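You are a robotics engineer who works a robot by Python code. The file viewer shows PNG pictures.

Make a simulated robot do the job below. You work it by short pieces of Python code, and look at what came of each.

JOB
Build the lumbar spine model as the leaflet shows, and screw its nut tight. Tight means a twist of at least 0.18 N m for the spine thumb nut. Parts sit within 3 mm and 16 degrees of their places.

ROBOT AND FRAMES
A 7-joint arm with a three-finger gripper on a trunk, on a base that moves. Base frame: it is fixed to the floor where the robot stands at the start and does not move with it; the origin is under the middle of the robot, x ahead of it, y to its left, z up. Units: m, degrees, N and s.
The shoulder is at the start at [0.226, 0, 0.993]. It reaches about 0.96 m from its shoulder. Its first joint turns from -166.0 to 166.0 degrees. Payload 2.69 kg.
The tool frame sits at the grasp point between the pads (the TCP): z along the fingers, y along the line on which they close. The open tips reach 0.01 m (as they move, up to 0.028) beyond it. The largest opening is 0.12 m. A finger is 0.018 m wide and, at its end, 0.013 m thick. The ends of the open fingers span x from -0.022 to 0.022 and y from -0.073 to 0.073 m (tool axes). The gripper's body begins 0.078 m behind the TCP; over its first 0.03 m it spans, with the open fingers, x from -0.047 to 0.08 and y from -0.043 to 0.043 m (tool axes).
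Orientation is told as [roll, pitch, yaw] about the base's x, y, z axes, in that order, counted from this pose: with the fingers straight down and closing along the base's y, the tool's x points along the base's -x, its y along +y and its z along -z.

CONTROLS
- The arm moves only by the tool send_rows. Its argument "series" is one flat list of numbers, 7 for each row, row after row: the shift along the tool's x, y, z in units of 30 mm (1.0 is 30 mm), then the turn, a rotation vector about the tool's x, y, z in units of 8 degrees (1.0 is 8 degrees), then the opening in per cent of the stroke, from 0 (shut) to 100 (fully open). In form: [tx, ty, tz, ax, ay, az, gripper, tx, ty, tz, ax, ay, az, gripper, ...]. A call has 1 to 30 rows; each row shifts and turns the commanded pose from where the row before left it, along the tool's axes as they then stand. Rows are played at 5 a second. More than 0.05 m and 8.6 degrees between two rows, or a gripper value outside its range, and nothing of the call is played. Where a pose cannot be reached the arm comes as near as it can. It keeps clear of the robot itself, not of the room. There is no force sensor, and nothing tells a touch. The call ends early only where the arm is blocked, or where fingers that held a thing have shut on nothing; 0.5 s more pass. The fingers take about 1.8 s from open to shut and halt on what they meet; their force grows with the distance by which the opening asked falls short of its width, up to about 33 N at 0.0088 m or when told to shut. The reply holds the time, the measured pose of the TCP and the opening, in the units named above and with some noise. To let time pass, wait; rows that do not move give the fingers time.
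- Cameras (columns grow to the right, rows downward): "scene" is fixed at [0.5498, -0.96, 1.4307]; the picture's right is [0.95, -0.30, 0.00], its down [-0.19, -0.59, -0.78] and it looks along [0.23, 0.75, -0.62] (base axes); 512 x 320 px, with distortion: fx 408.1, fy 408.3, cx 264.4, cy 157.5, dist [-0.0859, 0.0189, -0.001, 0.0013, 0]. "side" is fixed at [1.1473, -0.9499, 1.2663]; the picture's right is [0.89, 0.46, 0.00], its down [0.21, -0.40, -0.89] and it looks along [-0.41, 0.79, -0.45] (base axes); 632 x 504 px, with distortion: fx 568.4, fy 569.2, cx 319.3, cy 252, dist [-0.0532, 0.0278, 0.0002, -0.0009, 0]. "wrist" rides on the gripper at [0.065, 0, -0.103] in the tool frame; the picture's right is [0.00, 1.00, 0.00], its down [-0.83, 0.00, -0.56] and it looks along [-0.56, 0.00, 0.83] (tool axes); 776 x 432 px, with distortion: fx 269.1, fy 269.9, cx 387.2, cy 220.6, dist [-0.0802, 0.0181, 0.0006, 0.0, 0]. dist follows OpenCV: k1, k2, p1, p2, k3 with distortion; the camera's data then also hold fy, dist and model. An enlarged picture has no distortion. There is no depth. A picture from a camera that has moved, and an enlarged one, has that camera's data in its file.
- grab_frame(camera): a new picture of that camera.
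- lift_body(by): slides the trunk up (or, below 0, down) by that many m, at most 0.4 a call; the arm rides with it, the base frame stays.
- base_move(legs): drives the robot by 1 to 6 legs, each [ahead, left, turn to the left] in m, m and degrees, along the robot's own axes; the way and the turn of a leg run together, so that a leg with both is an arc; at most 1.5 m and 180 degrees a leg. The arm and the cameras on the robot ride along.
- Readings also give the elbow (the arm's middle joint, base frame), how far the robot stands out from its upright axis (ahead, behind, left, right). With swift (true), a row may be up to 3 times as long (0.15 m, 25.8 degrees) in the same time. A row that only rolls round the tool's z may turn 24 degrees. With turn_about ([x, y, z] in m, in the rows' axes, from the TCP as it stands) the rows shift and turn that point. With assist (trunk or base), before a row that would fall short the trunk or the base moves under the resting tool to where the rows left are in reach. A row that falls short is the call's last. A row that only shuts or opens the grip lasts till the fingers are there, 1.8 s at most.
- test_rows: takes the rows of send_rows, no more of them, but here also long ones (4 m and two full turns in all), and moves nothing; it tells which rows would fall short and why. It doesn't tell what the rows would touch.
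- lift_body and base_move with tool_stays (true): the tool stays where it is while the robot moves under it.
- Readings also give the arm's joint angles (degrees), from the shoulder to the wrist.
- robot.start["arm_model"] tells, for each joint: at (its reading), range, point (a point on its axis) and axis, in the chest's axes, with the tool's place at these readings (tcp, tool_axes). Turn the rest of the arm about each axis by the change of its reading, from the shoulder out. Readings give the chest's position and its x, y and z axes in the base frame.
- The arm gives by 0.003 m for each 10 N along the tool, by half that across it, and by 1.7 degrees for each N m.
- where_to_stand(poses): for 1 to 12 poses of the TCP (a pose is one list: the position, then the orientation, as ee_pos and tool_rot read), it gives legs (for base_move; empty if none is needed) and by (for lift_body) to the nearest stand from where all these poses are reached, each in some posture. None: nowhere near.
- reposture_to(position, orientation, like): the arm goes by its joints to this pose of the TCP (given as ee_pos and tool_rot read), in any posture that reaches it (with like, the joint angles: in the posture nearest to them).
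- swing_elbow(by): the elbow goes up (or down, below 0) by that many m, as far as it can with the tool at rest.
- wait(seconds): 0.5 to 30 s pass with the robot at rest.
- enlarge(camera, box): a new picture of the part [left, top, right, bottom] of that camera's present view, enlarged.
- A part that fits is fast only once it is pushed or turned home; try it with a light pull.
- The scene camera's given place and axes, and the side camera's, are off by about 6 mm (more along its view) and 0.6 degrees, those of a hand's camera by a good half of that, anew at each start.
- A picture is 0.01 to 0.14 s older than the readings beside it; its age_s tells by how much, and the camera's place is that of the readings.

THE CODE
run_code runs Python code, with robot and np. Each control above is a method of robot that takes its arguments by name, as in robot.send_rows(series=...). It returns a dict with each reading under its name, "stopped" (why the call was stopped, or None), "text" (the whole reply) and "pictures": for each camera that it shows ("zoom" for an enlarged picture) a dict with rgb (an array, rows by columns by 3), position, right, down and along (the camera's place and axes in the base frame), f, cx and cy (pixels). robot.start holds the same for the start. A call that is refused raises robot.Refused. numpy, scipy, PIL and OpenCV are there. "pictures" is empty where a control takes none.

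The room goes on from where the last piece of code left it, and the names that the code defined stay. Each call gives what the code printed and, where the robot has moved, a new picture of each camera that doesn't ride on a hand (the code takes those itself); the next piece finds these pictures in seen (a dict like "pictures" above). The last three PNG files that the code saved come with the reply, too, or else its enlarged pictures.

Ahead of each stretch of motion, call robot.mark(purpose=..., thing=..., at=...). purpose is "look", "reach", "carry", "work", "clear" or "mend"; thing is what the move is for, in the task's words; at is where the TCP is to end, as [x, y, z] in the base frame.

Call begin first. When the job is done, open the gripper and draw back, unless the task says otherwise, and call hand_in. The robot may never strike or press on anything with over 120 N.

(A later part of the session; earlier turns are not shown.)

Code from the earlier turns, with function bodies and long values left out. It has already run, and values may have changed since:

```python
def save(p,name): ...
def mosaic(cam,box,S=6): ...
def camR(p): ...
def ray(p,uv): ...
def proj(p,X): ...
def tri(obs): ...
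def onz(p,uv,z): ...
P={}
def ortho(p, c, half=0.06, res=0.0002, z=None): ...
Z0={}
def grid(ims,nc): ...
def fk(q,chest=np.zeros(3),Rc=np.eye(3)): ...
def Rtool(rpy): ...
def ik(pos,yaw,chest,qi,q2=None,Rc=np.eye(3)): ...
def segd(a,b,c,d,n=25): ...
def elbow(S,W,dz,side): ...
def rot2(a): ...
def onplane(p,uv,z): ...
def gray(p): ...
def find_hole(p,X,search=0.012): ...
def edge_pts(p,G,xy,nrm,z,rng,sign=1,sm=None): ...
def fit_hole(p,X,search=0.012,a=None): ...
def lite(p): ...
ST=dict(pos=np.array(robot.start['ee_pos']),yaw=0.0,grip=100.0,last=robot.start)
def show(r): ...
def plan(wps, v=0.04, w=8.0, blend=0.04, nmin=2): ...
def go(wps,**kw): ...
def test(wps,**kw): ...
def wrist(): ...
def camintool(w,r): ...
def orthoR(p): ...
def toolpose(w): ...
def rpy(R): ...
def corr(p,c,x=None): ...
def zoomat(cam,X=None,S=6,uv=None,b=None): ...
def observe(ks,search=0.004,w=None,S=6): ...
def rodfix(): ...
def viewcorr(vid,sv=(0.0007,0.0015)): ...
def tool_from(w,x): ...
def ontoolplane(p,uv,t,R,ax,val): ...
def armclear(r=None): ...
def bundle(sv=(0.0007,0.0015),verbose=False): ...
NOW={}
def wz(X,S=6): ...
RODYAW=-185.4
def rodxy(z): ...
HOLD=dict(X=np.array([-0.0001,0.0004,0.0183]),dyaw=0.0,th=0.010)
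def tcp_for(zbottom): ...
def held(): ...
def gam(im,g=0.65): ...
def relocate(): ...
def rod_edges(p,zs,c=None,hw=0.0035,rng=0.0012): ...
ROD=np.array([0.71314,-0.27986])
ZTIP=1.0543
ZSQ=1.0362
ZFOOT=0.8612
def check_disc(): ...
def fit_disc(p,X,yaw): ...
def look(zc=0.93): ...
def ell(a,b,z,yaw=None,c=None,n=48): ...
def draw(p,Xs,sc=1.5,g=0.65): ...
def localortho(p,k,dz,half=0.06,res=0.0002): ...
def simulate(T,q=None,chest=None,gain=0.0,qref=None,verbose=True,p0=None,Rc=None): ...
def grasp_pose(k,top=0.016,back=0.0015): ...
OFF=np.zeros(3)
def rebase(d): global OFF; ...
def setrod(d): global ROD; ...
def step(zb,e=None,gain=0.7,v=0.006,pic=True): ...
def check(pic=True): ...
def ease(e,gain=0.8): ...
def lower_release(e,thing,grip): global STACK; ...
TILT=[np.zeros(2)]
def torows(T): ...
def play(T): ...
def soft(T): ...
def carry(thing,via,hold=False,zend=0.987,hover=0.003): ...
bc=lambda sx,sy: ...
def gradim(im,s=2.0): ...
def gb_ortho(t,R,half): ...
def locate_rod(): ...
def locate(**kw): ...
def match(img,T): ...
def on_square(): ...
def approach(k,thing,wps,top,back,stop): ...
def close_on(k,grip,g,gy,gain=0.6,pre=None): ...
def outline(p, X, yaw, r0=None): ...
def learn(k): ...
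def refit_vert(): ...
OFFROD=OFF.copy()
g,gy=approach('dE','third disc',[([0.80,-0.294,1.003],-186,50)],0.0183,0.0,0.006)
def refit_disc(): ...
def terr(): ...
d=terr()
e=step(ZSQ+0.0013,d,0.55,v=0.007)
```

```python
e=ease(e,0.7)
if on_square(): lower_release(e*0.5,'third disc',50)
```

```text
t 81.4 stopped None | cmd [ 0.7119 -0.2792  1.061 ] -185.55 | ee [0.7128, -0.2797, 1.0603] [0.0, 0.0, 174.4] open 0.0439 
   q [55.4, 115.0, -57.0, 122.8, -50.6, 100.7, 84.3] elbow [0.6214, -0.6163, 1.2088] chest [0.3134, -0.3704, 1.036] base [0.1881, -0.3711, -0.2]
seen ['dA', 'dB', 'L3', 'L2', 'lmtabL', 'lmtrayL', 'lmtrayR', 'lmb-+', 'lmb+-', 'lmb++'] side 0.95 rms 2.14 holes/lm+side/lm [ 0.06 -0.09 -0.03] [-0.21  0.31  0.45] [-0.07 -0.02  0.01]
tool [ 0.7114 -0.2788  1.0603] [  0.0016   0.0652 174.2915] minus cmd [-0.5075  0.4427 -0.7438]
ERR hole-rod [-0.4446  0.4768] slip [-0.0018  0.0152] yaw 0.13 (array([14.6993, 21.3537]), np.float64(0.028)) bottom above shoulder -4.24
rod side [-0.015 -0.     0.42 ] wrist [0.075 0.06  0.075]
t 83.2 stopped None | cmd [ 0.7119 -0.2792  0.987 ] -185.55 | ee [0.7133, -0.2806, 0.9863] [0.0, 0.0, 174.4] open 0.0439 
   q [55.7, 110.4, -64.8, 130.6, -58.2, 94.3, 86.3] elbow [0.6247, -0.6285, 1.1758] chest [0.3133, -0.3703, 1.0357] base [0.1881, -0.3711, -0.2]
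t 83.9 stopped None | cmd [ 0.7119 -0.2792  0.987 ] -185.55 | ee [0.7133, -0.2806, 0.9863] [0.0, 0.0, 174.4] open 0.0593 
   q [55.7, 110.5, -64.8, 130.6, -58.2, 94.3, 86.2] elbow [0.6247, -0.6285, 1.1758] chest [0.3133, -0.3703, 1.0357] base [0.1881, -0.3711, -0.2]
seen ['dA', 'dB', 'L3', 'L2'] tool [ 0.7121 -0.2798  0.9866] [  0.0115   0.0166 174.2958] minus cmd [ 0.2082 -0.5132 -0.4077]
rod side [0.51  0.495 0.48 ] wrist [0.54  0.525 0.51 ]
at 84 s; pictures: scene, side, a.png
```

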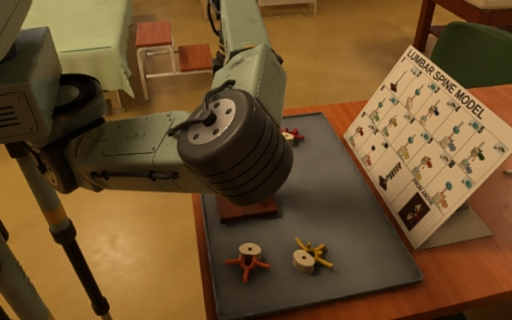

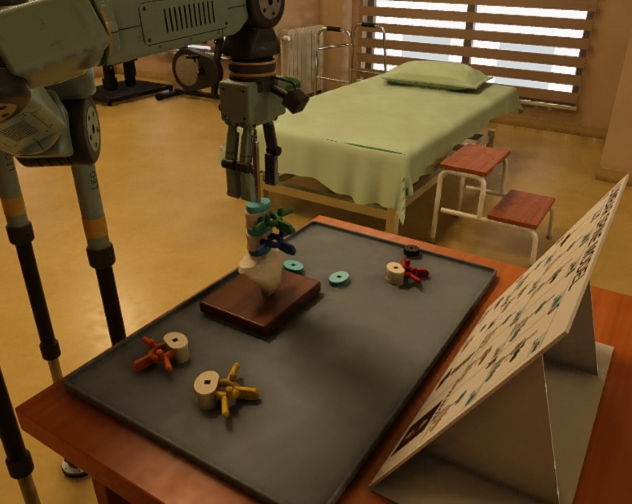

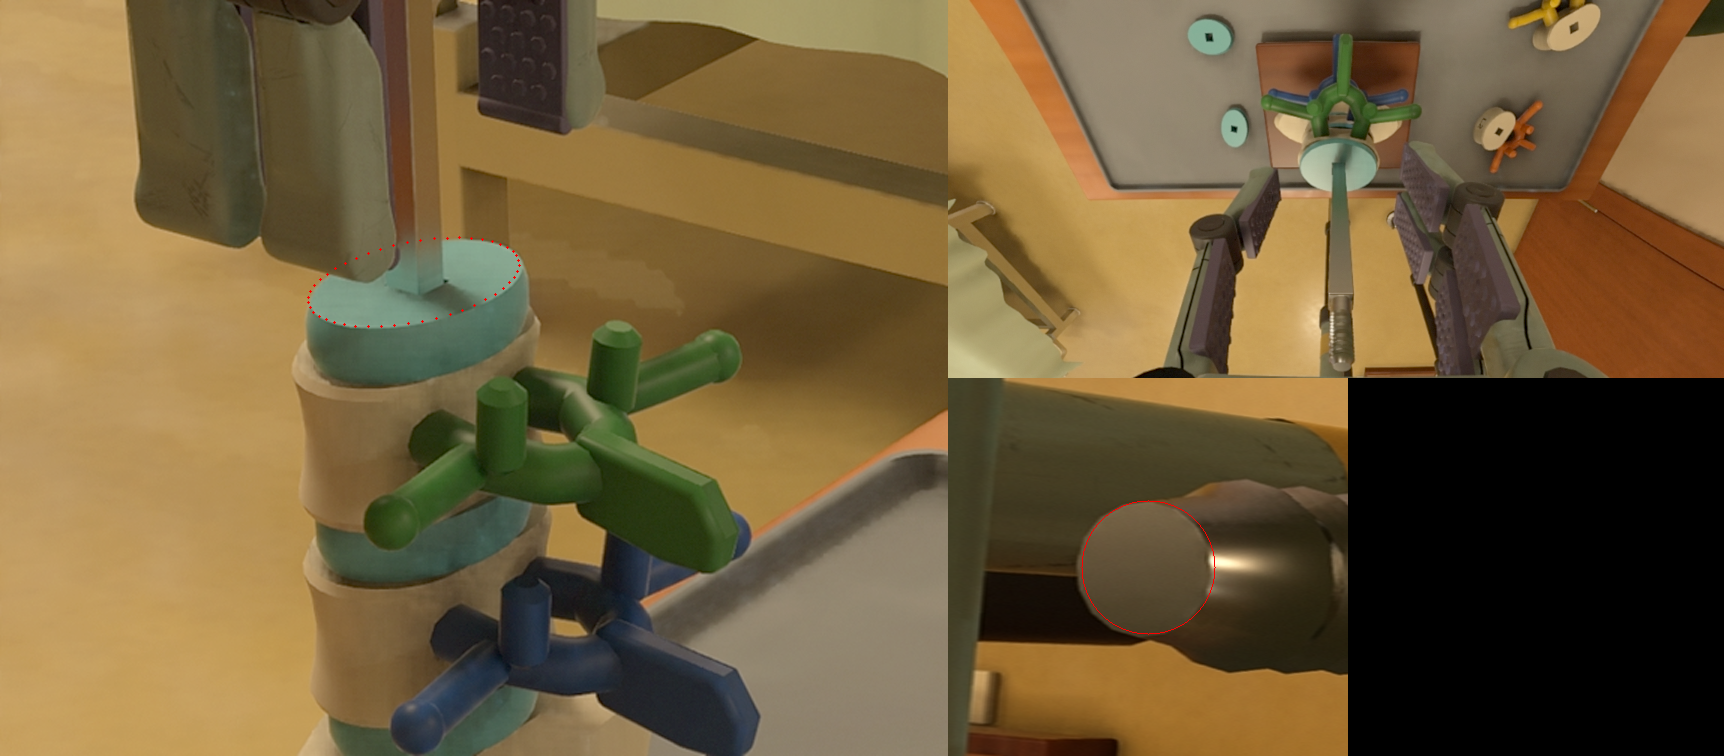

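```python
rebase([0,0,-0.0004]);OFFROD=OFF.copy();print(OFFROD)
g,gy=approach('L3','yellow vertebra L3',[([0.785,-0.288,1.005],-184,50),([0.780,-0.40,0.995],-172,None)],0.016,0.0015,0.014)
```

```text
[ 0.0004 -0.      0.0002]
end q [ 83.5  83.5 -83.  126.8 -91.1  99.4  17. ] elbow [ 0.488 -0.723  0.999] min clear [0.172 0.286] qmin [ 54.  84. -83. 119. -91.  95.  17.] qmax [ 83. 110. -65. 128. -59. 105.  84.]
13 every row is in reach
t 86.8 stopped None | cmd [ 0.7726 -0.5078  0.8223] -154.3 | ee [0.7746, -0.5103, 0.8228] [-0.1, -0.2, -154.3] open 0.0593 
   q [84.0, 91.1, -86.9, 126.3, -87.2, 91.8, 16.6] elbow [0.4865, -0.7247, 1.0477] chest [0.3119, -0.3711, 1.035] base [0.1881, -0.3711, -0.2]
seen ['L3'] tool [ 0.773  -0.5097  0.8225] [  -0.2293    0.0853 -154.4084] minus cmd [ 0.3993 -1.8491  0.2558]
part in tool [ 1.8941 -1.4219 30.2646]
at 87 s; pictures: scene, side, a.png
```

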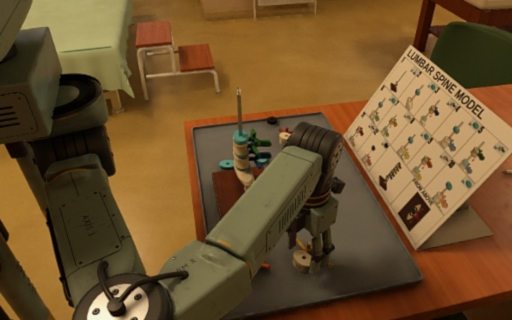

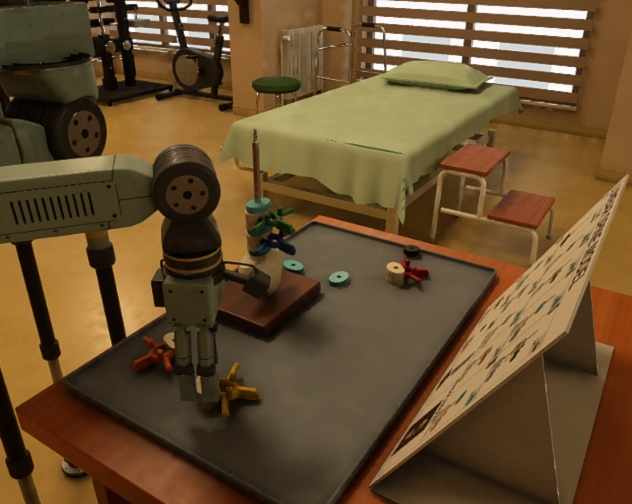

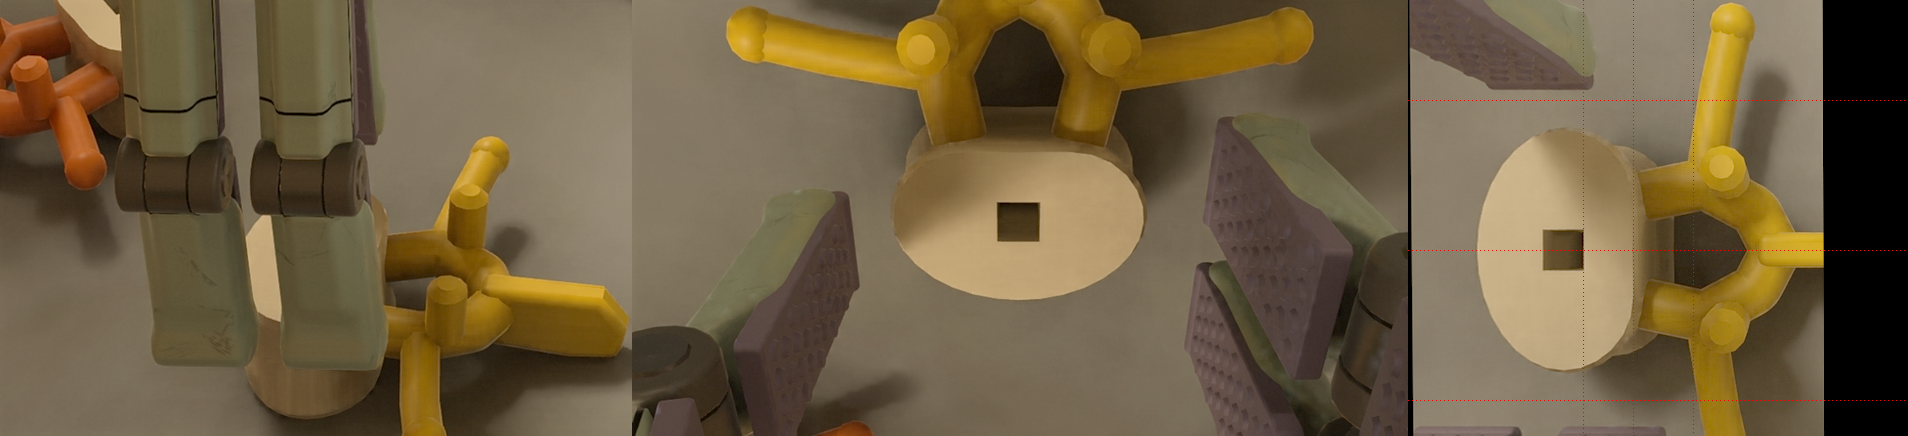

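```python
close_on('L3',31,g,gy,gain=0.6)
assert 0.043<ST['last']['opening']<0.049 and abs(HOLD['dyaw'])<4
rebase(OFFROD-OFF)
carry('yellow vertebra L3',[0.74,-0.385,0.88])
e=check();e=refit_vert()
```

```text
t 88.4 stopped None | cmd [ 0.7726 -0.5078  0.8083] -154.3 | ee [0.7746, -0.5076, 0.8089] [-0.1, -0.2, -154.4] open 0.0456 
   q [83.7, 90.3, -88.7, 126.4, -88.9, 90.9, 16.9] elbow [0.4853, -0.7231, 1.04] chest [0.3119, -0.3711, 1.035] base [0.1881, -0.3711, -0.2]
seen ['L2'] tool [ 0.7742 -0.5082  0.8101] [  -0.03     -0.1029 -154.4671] minus cmd [ 1.5475 -0.377   1.7807]
[7.7687 7.7472] -0.01863842630646323 0.010352451235457376
moved by [ 0.8251 -0.9205  0.    ] in tool [ 0.6467  0.484  17.7793] 1.0476922122346934
end q [ 65.2 130.4 -57.  117.1 -39.8  94.2  72.7] elbow [ 0.548 -0.597  1.283] min clear [0.234 0.308] qmin [ 65.  91. -87. 114. -87.  92.  17.] qmax [ 84. 130. -55. 127. -39. 103.  73.]
17 every row is in reach
t 92.0 stopped None | cmd [ 0.7126 -0.2794  1.1011] -186.45 | ee [0.7133, -0.2781, 1.1016] [0.1, -0.2, 173.4] open 0.0456 
   q [54.5, 117.7, -53.8, 117.3, -47.4, 104.7, 84.2] elbow [0.6128, -0.6079, 1.2233] chest [0.3121, -0.3712, 1.0374] base [0.1881, -0.3711, -0.2]
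seen ['dA', 'dB', 'L2', 'lmtabL', 'lmtrayL', 'lmtrayR', 'lmb+-', 'lmb++'] side 0.28 rms 0.46 holes/lm+side/lm [ 0.01 -0.21  0.01] [-0.06  0.01  0.02] [-0.06  0.01  0.02]
tool [ 0.7124 -0.2776  1.1018] [  0.0959  -0.0883 173.3267] minus cmd [-0.1678  1.7982  0.7124]
ERR hole-rod [-0.2008  1.7119] slip [ 0.0501 -0.03  ] yaw -0.26 (array([7.7621, 7.7509]), np.float64(0.008)) bottom above shoulder 21.81
rod side [ 0.     0.    -0.015] wrist [ 0.09  -0.075 -0.09 ]
refit [7.7437 7.7505 7.7599 7.7641] 0.006961893894694241 [ 0.2896  0.0166 -0.4654]
ERR [0.0857 1.6624] lean [-0.0002 -0.1268]
at 92 s; pictures: scene, side, a.png, b.png
```

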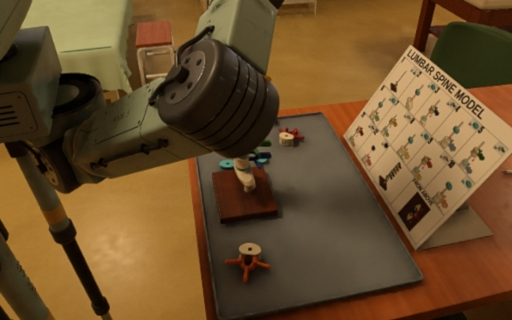

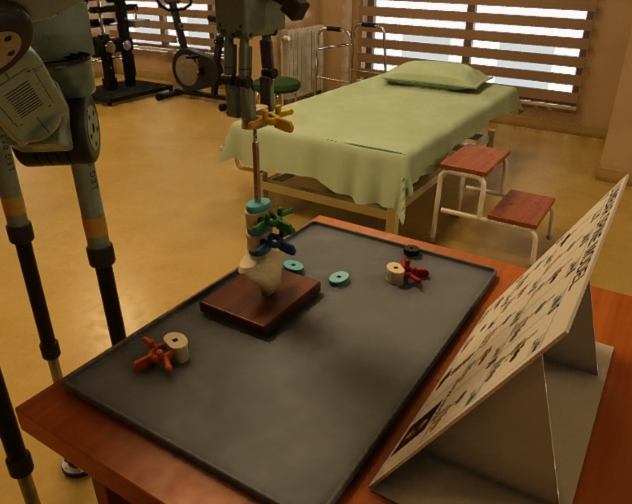

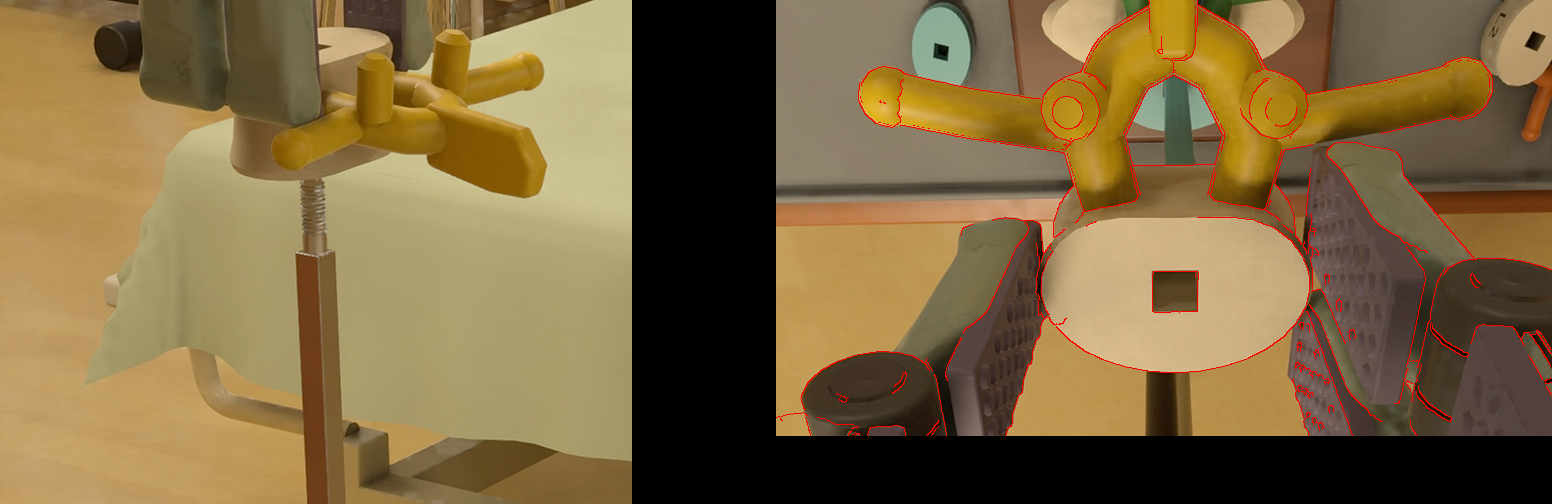

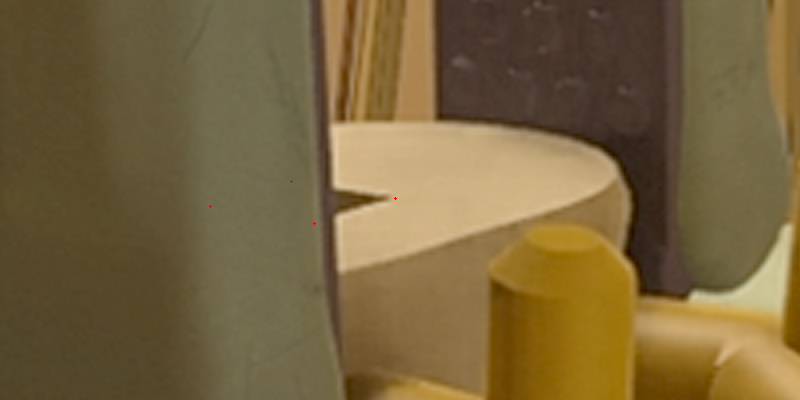

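```python
def step(zb,e=None,gain=0.7,v=0.006,pic=True):
    if e is not None: rebase(np.r_[gain*np.array(e),0])
    tg,y=tcp_for(zb);T=plan([(tg,y,None)],v=v);T[:,:2]=tg[:2];T[:,3]=y;play(T);return check(pic)
e=step(ZSQ+0.0013,terr(),0.6,v=0.006)
```

```text
t 93.5 stopped None | cmd [ 0.7123 -0.2793  1.0808] -186.46 | ee [0.712, -0.2799, 1.083] [0.1, -0.1, 173.4] open 0.0456 
   q [55.3, 116.3, -55.1, 120.1, -48.8, 102.9, 84.5] elbow [0.6151, -0.6133, 1.2125] chest [0.3121, -0.3712, 1.0374] base [0.1881, -0.3711, -0.2]
seen ['dA', 'dB', 'L2', 'lmtabL', 'lmtrayL', 'lmtrayR', 'lmb+-', 'lmb++'] side 0.96 rms 0.65 holes/lm+side/lm [ 0.1  -0.24  0.12] [ 0.03 -0.05 -0.08] [ 0.16  0.07 -0.03]
tool [ 0.7116 -0.2801  1.0821] [  0.0968  -0.0245 173.3328] minus cmd [-0.7032 -0.8027  1.332 ]
ERR hole-rod [-0.6875 -0.8954] slip [0.0011 0.0003] yaw -0.22 (array([7.7199, 7.7173]), np.float64(0.022)) bottom above shoulder 2.63
rod side [ 0.015  0.    -0.015] wrist [-0.06  -0.045 -0.045]
at 93 s; pictures: scene, side, a.png
```

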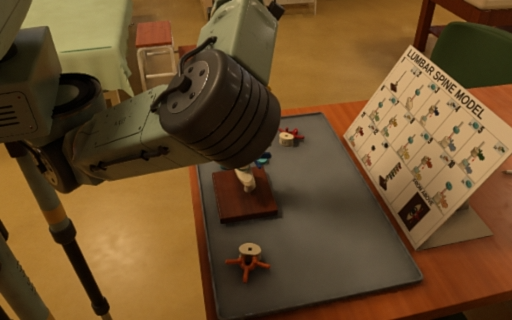

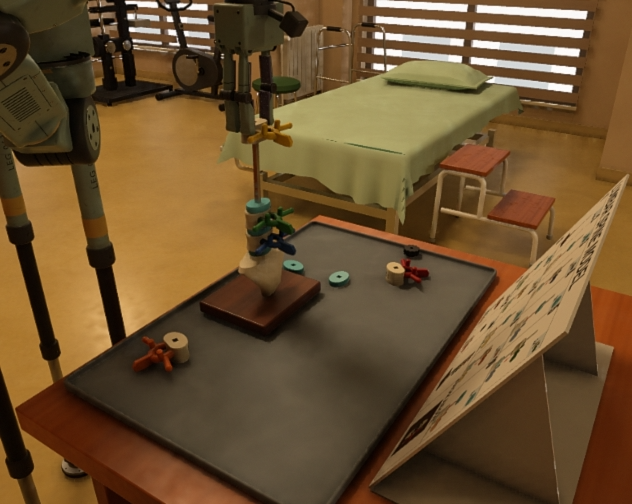

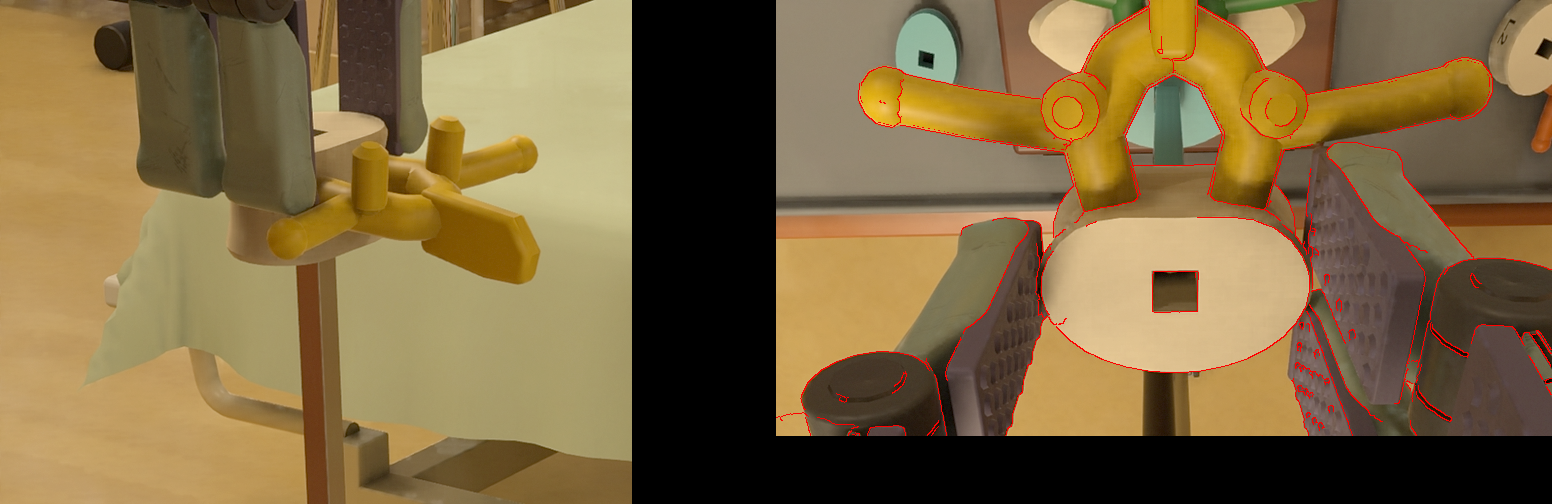

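```python
e=step(ZSQ+0.0002,e,0.75,v=0.004)
```

```text
t 94.2 stopped None | cmd [ 0.7123 -0.2793  1.0797] -186.46 | ee [0.7138, -0.2802, 1.0809] [0.1, -0.1, 173.4] open 0.0456 
   q [55.1, 116.3, -55.4, 120.2, -49.0, 102.7, 84.5] elbow [0.6137, -0.6137, 1.2143] chest [0.3121, -0.3712, 1.0374] base [0.1881, -0.3711, -0.2]
seen ['dA', 'dB', 'L2', 'lmtabL', 'lmtrayL', 'lmtrayR', 'lmb+-', 'lmb++'] side 0.94 rms 0.76 holes/lm+side/lm [-0.1  -0.2   0.07] [ 0.04 -0.07 -0.03] [-0.11  0.04  0.11]
tool [ 0.7125 -0.2794  1.0805] [  0.0896  -0.0429 173.3668] minus cmd [ 0.2287 -0.1173  0.8195]
ERR hole-rod [ 0.2317 -0.2024] slip [0.0109 0.0012] yaw -0.24 (array([7.7397, 7.719 ]), np.float64(0.01)) bottom above shoulder 1.02
rod side [-0.     0.     0.015] wrist [0.03  0.045 0.06 ]
at 94 s; pictures: scene, side, a.png
```

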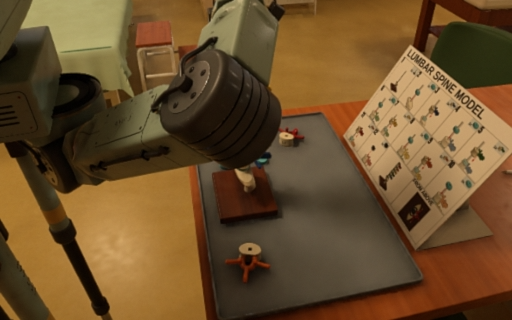

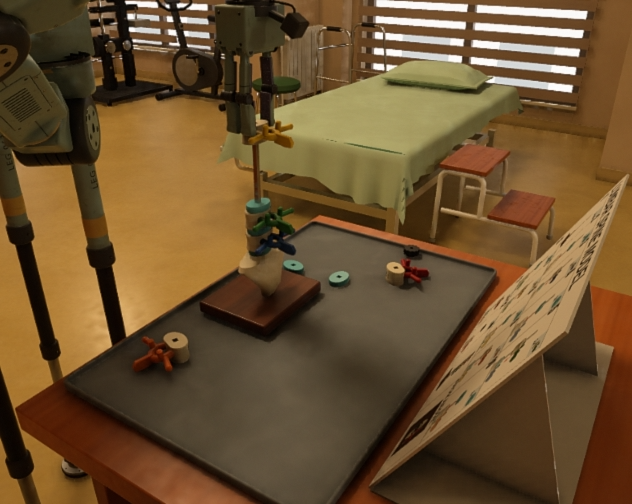

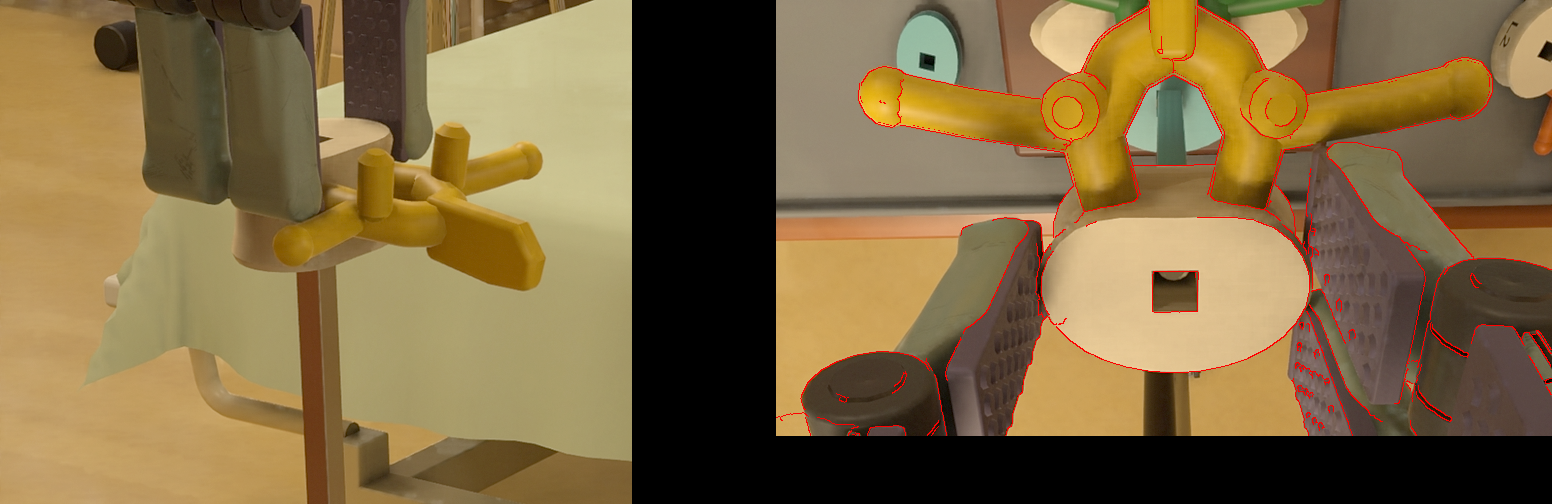

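```python
rebase([0,0,0.0008])
e=ease(e,0.6)
if on_square(): lower_release(e*0.5,'yellow vertebra L3',48)
```

```text
t 95.2 stopped None | cmd [ 0.7123 -0.2793  1.076 ] -186.46 | ee [0.7142, -0.2794, 1.0762] [0.1, -0.1, 173.4] open 0.0456 
   q [55.2, 116.1, -55.8, 120.8, -49.3, 102.2, 84.7] elbow [0.6128, -0.6151, 1.2106] chest [0.3122, -0.3712, 1.0374] base [0.1881, -0.3711, -0.2]
seen ['dA', 'dB', 'L2', 'lmtabL', 'lmtrayL', 'lmtrayR', 'lmb+-', 'lmb++'] side 0.96 rms 0.52 holes/lm+side/lm [0.09 0.13 0.04] [ 0.01 -0.02 -0.04] [ 0.17  0.06 -0.03]
tool [ 0.712  -0.2788  1.0762] [  0.073    0.0159 173.346 ] minus cmd [-0.2554  0.4808  0.1846]
ERR hole-rod [-0.2071  0.4027] slip [0.0497 0.0002] yaw -0.18 (array([7.8116, 7.7105]), np.float64(0.119)) bottom above shoulder -3.31
rod side [ 0. -0.  0.] wrist [0. 0. 0.]
t 97.0 stopped None | cmd [ 0.7123 -0.2793  0.9885] -186.46 | ee [0.7132, -0.2801, 0.9885] [0.1, -0.2, 173.4] open 0.0456 
   q [55.6, 110.7, -64.8, 130.4, -57.9, 94.3, 87.1] elbow [0.6242, -0.6262, 1.1775] chest [0.3122, -0.3712, 1.0377] base [0.1881, -0.3711, -0.2]
t 97.8 stopped None | cmd [ 0.7123 -0.2793  0.9885] -186.46 | ee [0.7131, -0.2801, 0.9887] [0.1, -0.1, 173.4] open 0.0577 
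   q [55.6, 110.8, -64.8, 130.4, -57.9, 94.3, 87.1] elbow [0.6244, -0.6242, 1.1782] chest [0.3121, -0.3712, 1.0377] base [0.1881, -0.3711, -0.2]
seen ['dB', 'L2'] tool [ 0.7126 -0.2791  0.9891] [  0.0489  -0.1217 173.3646] minus cmd [0.3373 0.163  0.6165]
rod side [ 0.435  0.    -0.135] wrist [0.405 0.345 0.315]
at 98 s; pictures: scene, side, a.png
```

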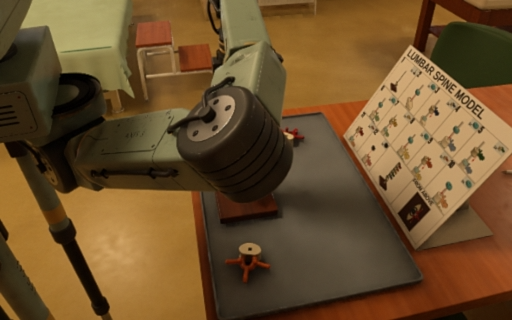

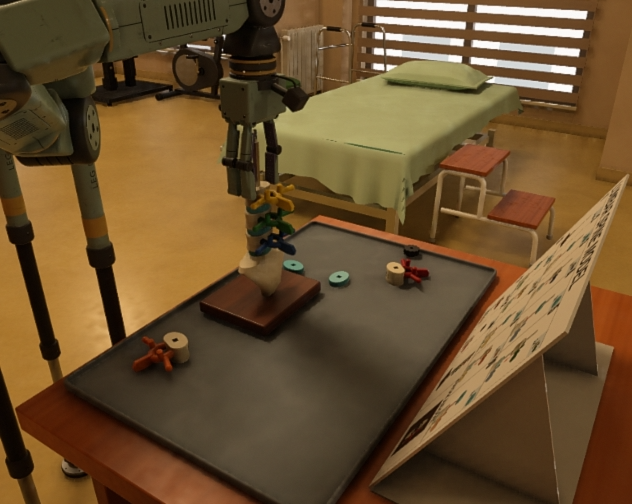

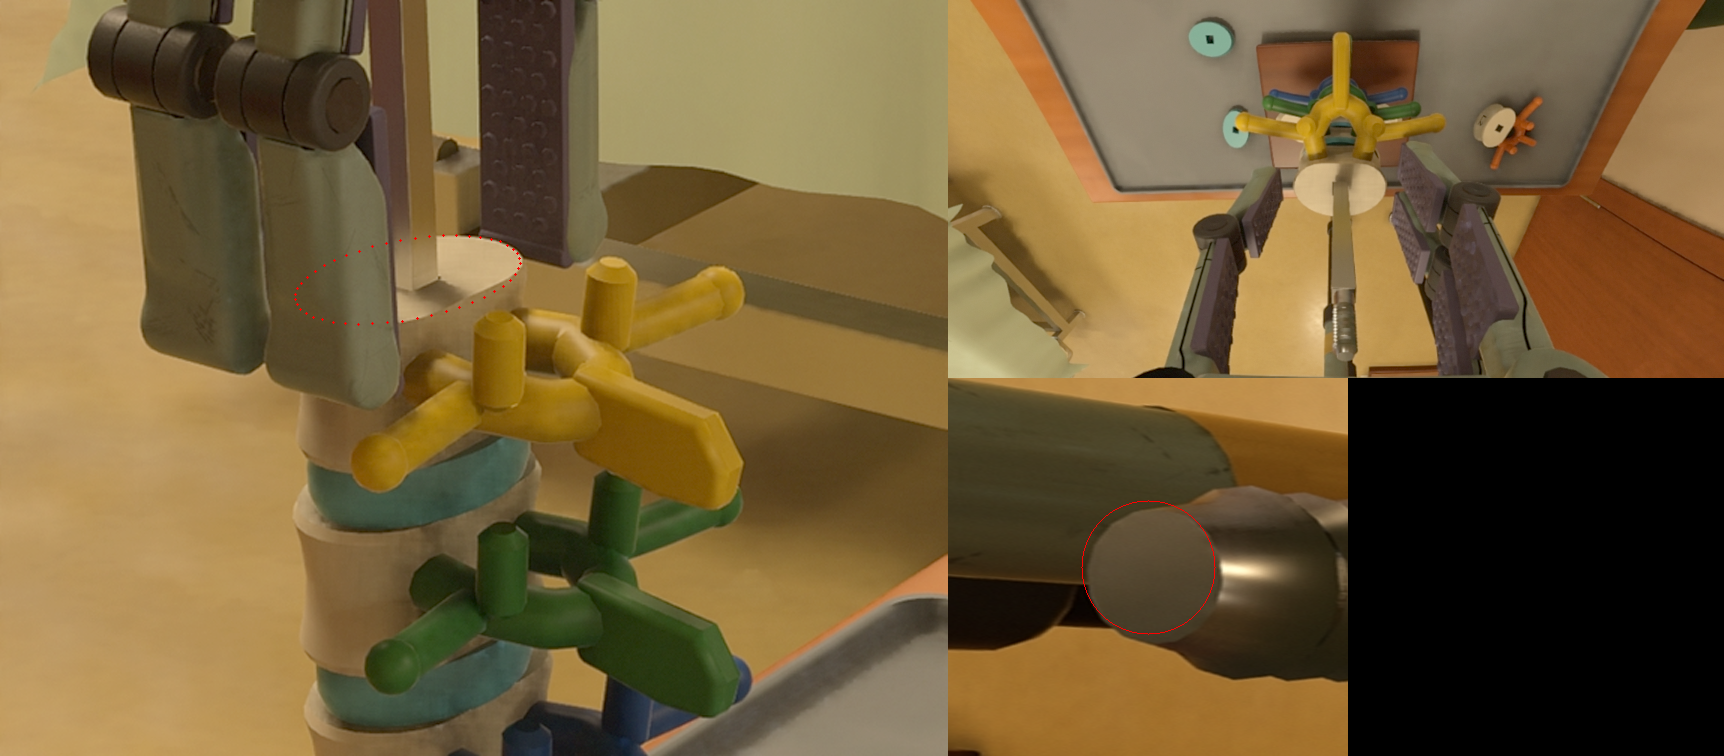

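```python
def stackpts(nv):
    pts_=[np.r_[ROD,z] for z in np.arange(0.87,ZTIP+0.001,0.008)]+[P['tip']]
    for i in range(nv):
        top=ZFOOT+0.036*(i+1)
        for x,y,dz in [(0.065,0,-0.006),(0.045,0,-0.004),(0.03,0.049,-0.005),(0.03,-0.049,-0.005),(0.026,0.03,-0.005),(0.026,-0.03,-0.005),(0.031,0.014,0.008),(0.031,-0.014,0.008),(0,0.025,0),(0,-0.025,0),(-0.018,0,0)]:
            pts_.append(np.r_[ROD+rot2(-5.4)@[x,y],top+dz])
    return np.array(pts_)
def pseg(Q,a,b):
    u=np.clip((Q-a)@(b-a)/((b-a)@(b-a)),0,1);return np.linalg.norm(Q-a-u[:,None]*(b-a),axis=1).min()
def elbow2(S,W,d):
    Lk=0.36;ze=S[2]+d;a=np.sqrt(Lk**2-d**2);b=np.sqrt(Lk**2-(ze-W[2])**2);v=(W-S)[:2];D=np.linalg.norm(v);v/=D
    x=(a*a-b*b+D*D)/(2*D);h2=a*a-x*x
    return None if h2<0 else np.r_[S[:2]+v*x-np.array([-v[1],v[0]])*np.sqrt(h2),ze]
seq=[('dB',3,-188.8),('dA',3,-110.3),('L2',3,-295.4),('dA',4,-110.3),('dB',4,-188.8),('L1',4,-138.7),('nut',5,-185)]
print([s[:2] for s in seq])
for sx,sy in [(0.41,0.05),(0.41,0.1),(0.41,0.15),(0.37,0.1),(0.37,0.13),(0.33,0.05),(0.33,0.1)]:
    ch=np.array([sx-0.1,sy,1.036]);o=[];js=[]
    for k,nv,yw in seq:
        m=[]
        for q2 in (90,104):
            az=np.degrees(np.arctan2(*(P[k]-[sx,sy,0])[1::-1]))
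            q,er=ik(P[k]+[0,0,0.017],yw,ch,np.array([-az+50,q2,-90,105,-85,85,az+50-175-yw]),q2)
            t_,R_,pp,ax=fk(q,ch);E=pp[5]+(pp[4]-pp[5])/np.linalg.norm(pp[4]-pp[5])*0.36;Q=stackpts(nv)
            m.append(min(pseg(Q,pp[5],E),pseg(Q,pp[4],pp[3]),pseg(Q,pp[1],pp[3]),np.linalg.norm(Q-pp[3],axis=1).min()-0.03) if er<1e-3 else -1)
        o.append(int(min(m)*1000));js.append(int(q[6]))
    print(sx,sy,o,js)
```

```text
[('dB', 3), ('dA', 3), ('L2', 3), ('dA', 4), ('dB', 4), ('L1', 4), ('nut', 5)]
0.41 0.05 [63, 106, 159, 90, 49, 45, 46] [37, -40, 94, -40, 37, -9, 52]
0.41 0.1 [80, 107, 159, 90, 59, 66, 80] [29, -49, 85, -49, 29, -16, 45]
0.41 0.15 [89, 107, 156, 90, 67, 84, 115] [21, -57, 75, -57, 21, -24, 38]
0.37 0.1 [83, 107, 159, 90, 60, 72, 96] [28, -48, 86, -48, 28, -19, 41]
0.37 0.13 [87, 107, 157, 90, 65, 83, 116] [23, -53, 79, -53, 23, -24, 37]
0.33 0.05 [70, 106, 159, 90, 53, 64, 85] [33, -40, 95, -40, 33, -16, 43]
0.33 0.1 [85, 107, 158, 90, 61, 80, 115] [26, -48, 85, -48, 26, -23, 37]
at 98 s; pictures: none, as the robot has not moved
```

```python
g,gy=grasp_pose('dB',0.0183,0.0)
robot.mark(purpose='reach',thing='fourth disc',at=[float(x) for x in g])
c=ST['pos'].copy()
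T=plan([([c[0],c[1],1.03],None,None),([0.79,-0.287,1.03],None,None),([g[0],g[1],1.0],gy,None)],blend=0.03);simulate(T);print(T[:5])
play(T)
r=robot.base_move(legs=[[-0.054,0.50,0]],tool_stays=True);show(r);print(r['text'][:300]);armclear()
t,R=locate();save(NOW['w'],'a.png')
```

```text
end q [ 30.9 115.3 -77.4 107.9 -62.1  93.2  89.2] elbow [ 0.706 -0.508  1.199] min clear [0.184 0.228] qmin [ 31. 112. -77. 108. -62.  93.  79.] qmax [ 56. 115. -62. 129. -55.  99.  89.]
[[   0.7123   -0.2793    1.0036 -186.4617   48.    ]
 [   0.7255   -0.2806    1.0276 -186.4617   48.    ]
 [   0.7598   -0.284     1.03   -186.4617   48.    ]
 [   0.7887   -0.2708    1.0262 -186.7553   48.    ]
 [   0.7923   -0.2374    1.0183 -187.3726   48.    ]]
t 99.9 stopped None | cmd [ 0.796  -0.1597  1.    ] -188.8 | ee [0.7999, -0.1599, 1.0032] [0.4, 0.0, 171.0] open 0.0577 
   q [29.8, 112.5, -75.4, 106.9, -64.1, 96.7, 90.4] elbow [0.7158, -0.5071, 1.1855] chest [0.312, -0.3712, 1.0377] base [0.1881, -0.3711, -0.2]
t 110.3 stopped None | cmd [ 0.796  -0.1597  1.    ] -188.8 | ee [0.7991, -0.1474, 1.0045] [0.1, 0.0, 171.8] open 0.0577 
   q [77.8, 99.1, -69.2, 89.2, -80.7, 110.7, 23.5] elbow [0.4674, -0.2009, 1.1062] chest [0.2559, 0.133, 1.0382] base [0.1303, 0.1294, 0.8]
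time_s: 110.3
ee_pos: [0.7991, -0.1474, 1.0045]
tool_rot: [0.1, 0.0, 171.8]
opening: 0.0577
joint angles: [77.8, 99.1, -69.2, 89.2, -80.7, 110.7, 23.5]
elbow: [0.4674, -0.2009, 1.1062]
trunk travel left (down, up): [-0.615, -0.002]
robot x, y, heading: [0.1303, 0.1294, 0.8]
stands out: [0.753, 0.306
fk tcp [ 0.7984 -0.1483  1.0048] forearm-rod 0.169 upper-rod 0.264
seen ['dA', 'dB', 'L2', 'L1'] tool [ 0.7983 -0.1476  1.0042] [  0.0403   0.0612 171.772 ] minus cmd [ 2.2565 12.105   4.1771]
at 110 s; pictures: scene, side, a.png
```

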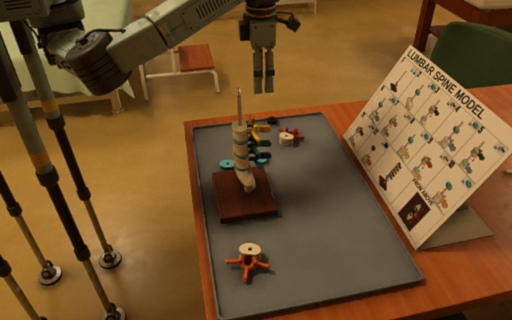

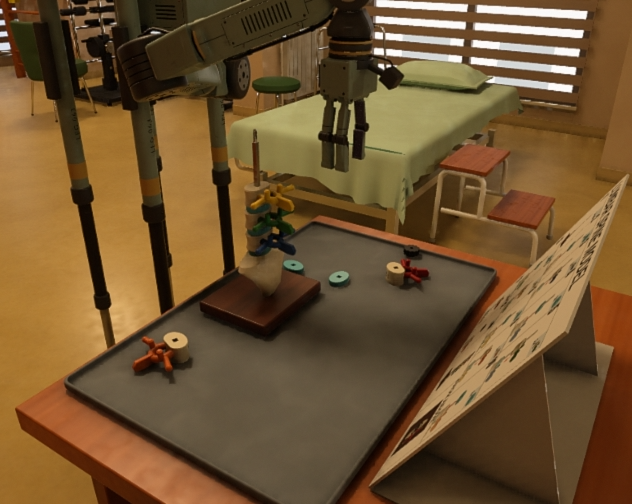

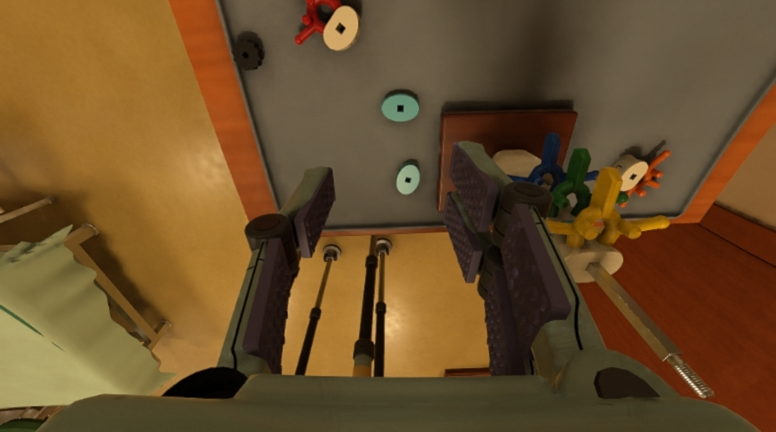

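```python
NUTV=[wz(P['nut'])]
ST['pos']=t.copy();ST['yaw']=-188.25;OFF=np.zeros(3)
T=soft(plan([([g[0],g[1]+0.002,0.832],gy,45)],v=0.03));o=simulate(T)
play(T);armclear();t,R=locate();print('part in tool',R.T@(P['dB']-t)*1000)
save(grid([gam(NUTV[0]['rgb'],0.4),gam(NOW['w']['rgb']),gam(Z0['nut']['side']['rgb'],0.4),gam(zoomat('scene',P['dB']+[0,-0.03,0.06],S=4)['rgb'])],2),'a.png')
```

```text
end q [ 82.2  85.5 -81.8  97.2 -93.4  98.6  23.9] elbow [ 0.443 -0.216  1.015] min clear [0.097 0.264] qmin [ 78.  86. -82.  90. -93.  99.  24.] qmax [ 82.  98. -70.  97. -81. 110.  24.]
t 112.5 stopped None | cmd [ 0.796  -0.1577  0.832 ] -188.8 | ee [0.7979, -0.1597, 0.8334] [0.3, -0.2, 171.4] open 0.0545 
   q [82.6, 93.8, -89.0, 96.8, -86.2, 90.8, 23.5] elbow [0.4417, -0.2184, 1.0602] chest [0.2581, 0.1324, 1.0391] base [0.1304, 0.1294, 0.8]
fk tcp [ 0.7991 -0.1595  0.834 ] forearm-rod 0.096 upper-rod 0.277
seen ['dA', 'dB'] tool [ 0.7965 -0.1587  0.8334] [  0.1706  -0.148  171.3223] minus cmd [ 0.4949 -0.9458  1.4263]
part in tool [-0.1832  1.2467 57.1509]
at 113 s; pictures: scene, side, a.png
```

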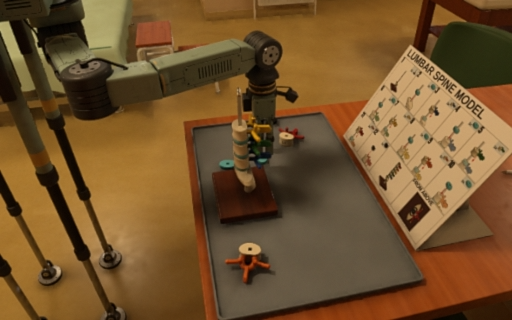

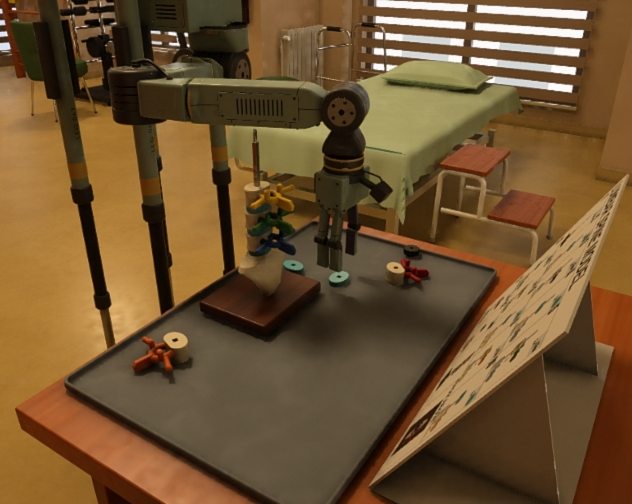

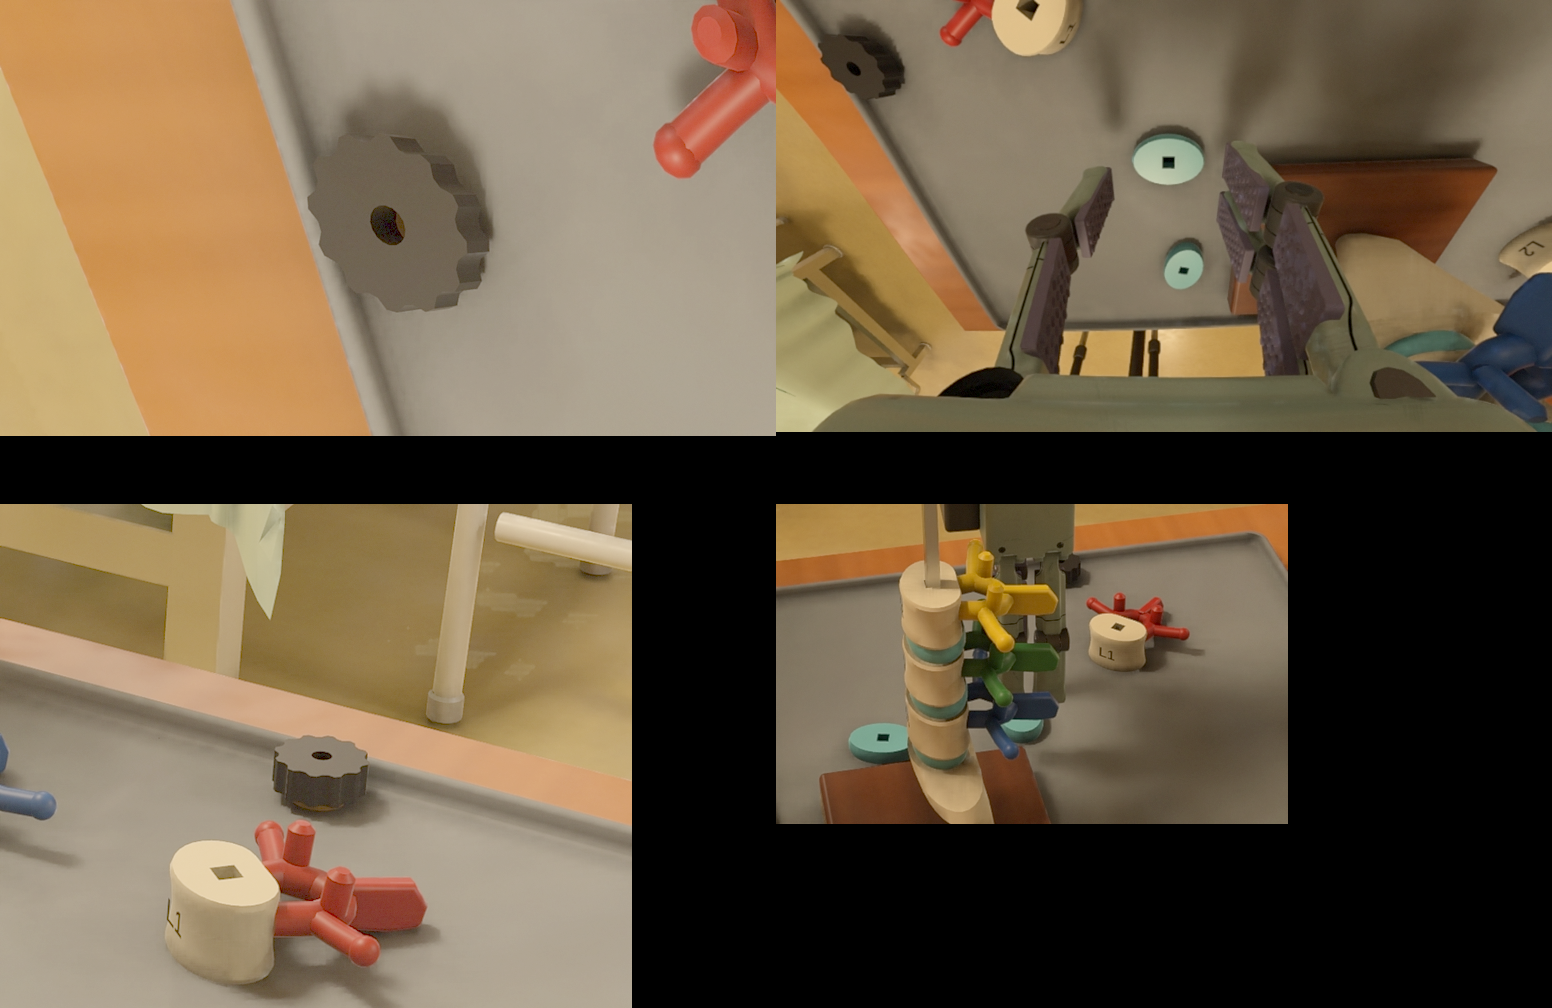

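```python
NUTV.append(wz(P['nut']))
close_on('dB',30,g,gy,gain=0.7)
assert 0.042<ST['last']['opening']<0.046 and abs(HOLD['dyaw'])<4
carry('fourth disc',[0.765,-0.205,0.95])
e=check();e=refit_disc()
save(gam(zoomat('scene',P['tip'])['rgb']),'b.png')
```

```text
t 115.2 stopped None | cmd [ 0.796  -0.1597  0.7946] -188.8 | ee [0.797, -0.1599, 0.7964] [0.2, -0.1, 171.4] open 0.0438 
   q [82.9, 91.2, -92.1, 97.1, -89.1, 87.9, 23.5] elbow [0.441, -0.2214, 1.0448] chest [0.258, 0.1324, 1.0391] base [0.1304, 0.1294, 0.8]
seen ['dA'] tool [ 0.7968 -0.1599  0.7973] [  0.0508   0.005  171.2981] minus cmd [ 0.7523 -0.1862  2.6941]
[14.8662 21.6013] 0.025372035507189243
moved by [ 0.8604 -0.4823  0.    ] in tool [ 0.1493  0.5577 20.9947] 0.039032625177298996
end q [ 90.4 110.6 -71.2  74.9 -73.6 112.6  -2.7] elbow [ 0.393 -0.199  1.176] min clear [0.095 0.281] qmin [ 83.  92. -91.  73. -88.  89.  -3.] qmax [ 90. 113. -71.  98. -71. 113.  24.]
16 every row is in reach
t 118.7 stopped None | cmd [ 0.713  -0.2793  1.0883] -185.44 | ee [0.7144, -0.2799, 1.0883] [0.0, -0.1, 174.6] open 0.0438 
   q [89.8, 110.6, -71.4, 74.2, -73.7, 112.6, -2.9] elbow [0.3959, -0.1977, 1.1758] chest [0.2581, 0.1324, 1.0391] base [0.1304, 0.1294, 0.8]
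seen ['dA', 'L2', 'lmtabL', 'lmtrayL', 'lmb-+', 'lmb+-', 'lmb++'] side 0.95 rms 0.51 holes/lm+side/lm [ 0.29 -0.04 -0.11] [ 0.03 -0.03  0.06] [0.25 0.02 0.03]
tool [ 0.7136 -0.2789  1.088 ] [ -0.122    0.0211 174.5308] minus cmd [ 0.5202  0.4519 -0.2963]
ERR hole-rod [0.5375 0.5254] slip [0.0124 0.0096] yaw 0.19 (array([14.8503, 21.5794]), np.float64(0.049)) bottom above shoulder 20.8
rod side [0. 0. 0.] wrist [0.09  0.105 0.105]
refit [14.8478 21.5824] 0.044744854167339816 [ 0.6323 -0.0331 -1.2244]
ERR [1.1694 0.4954] lean [0.0325 0.1705]
at 119 s; pictures: scene, side, a.png, b.png
```

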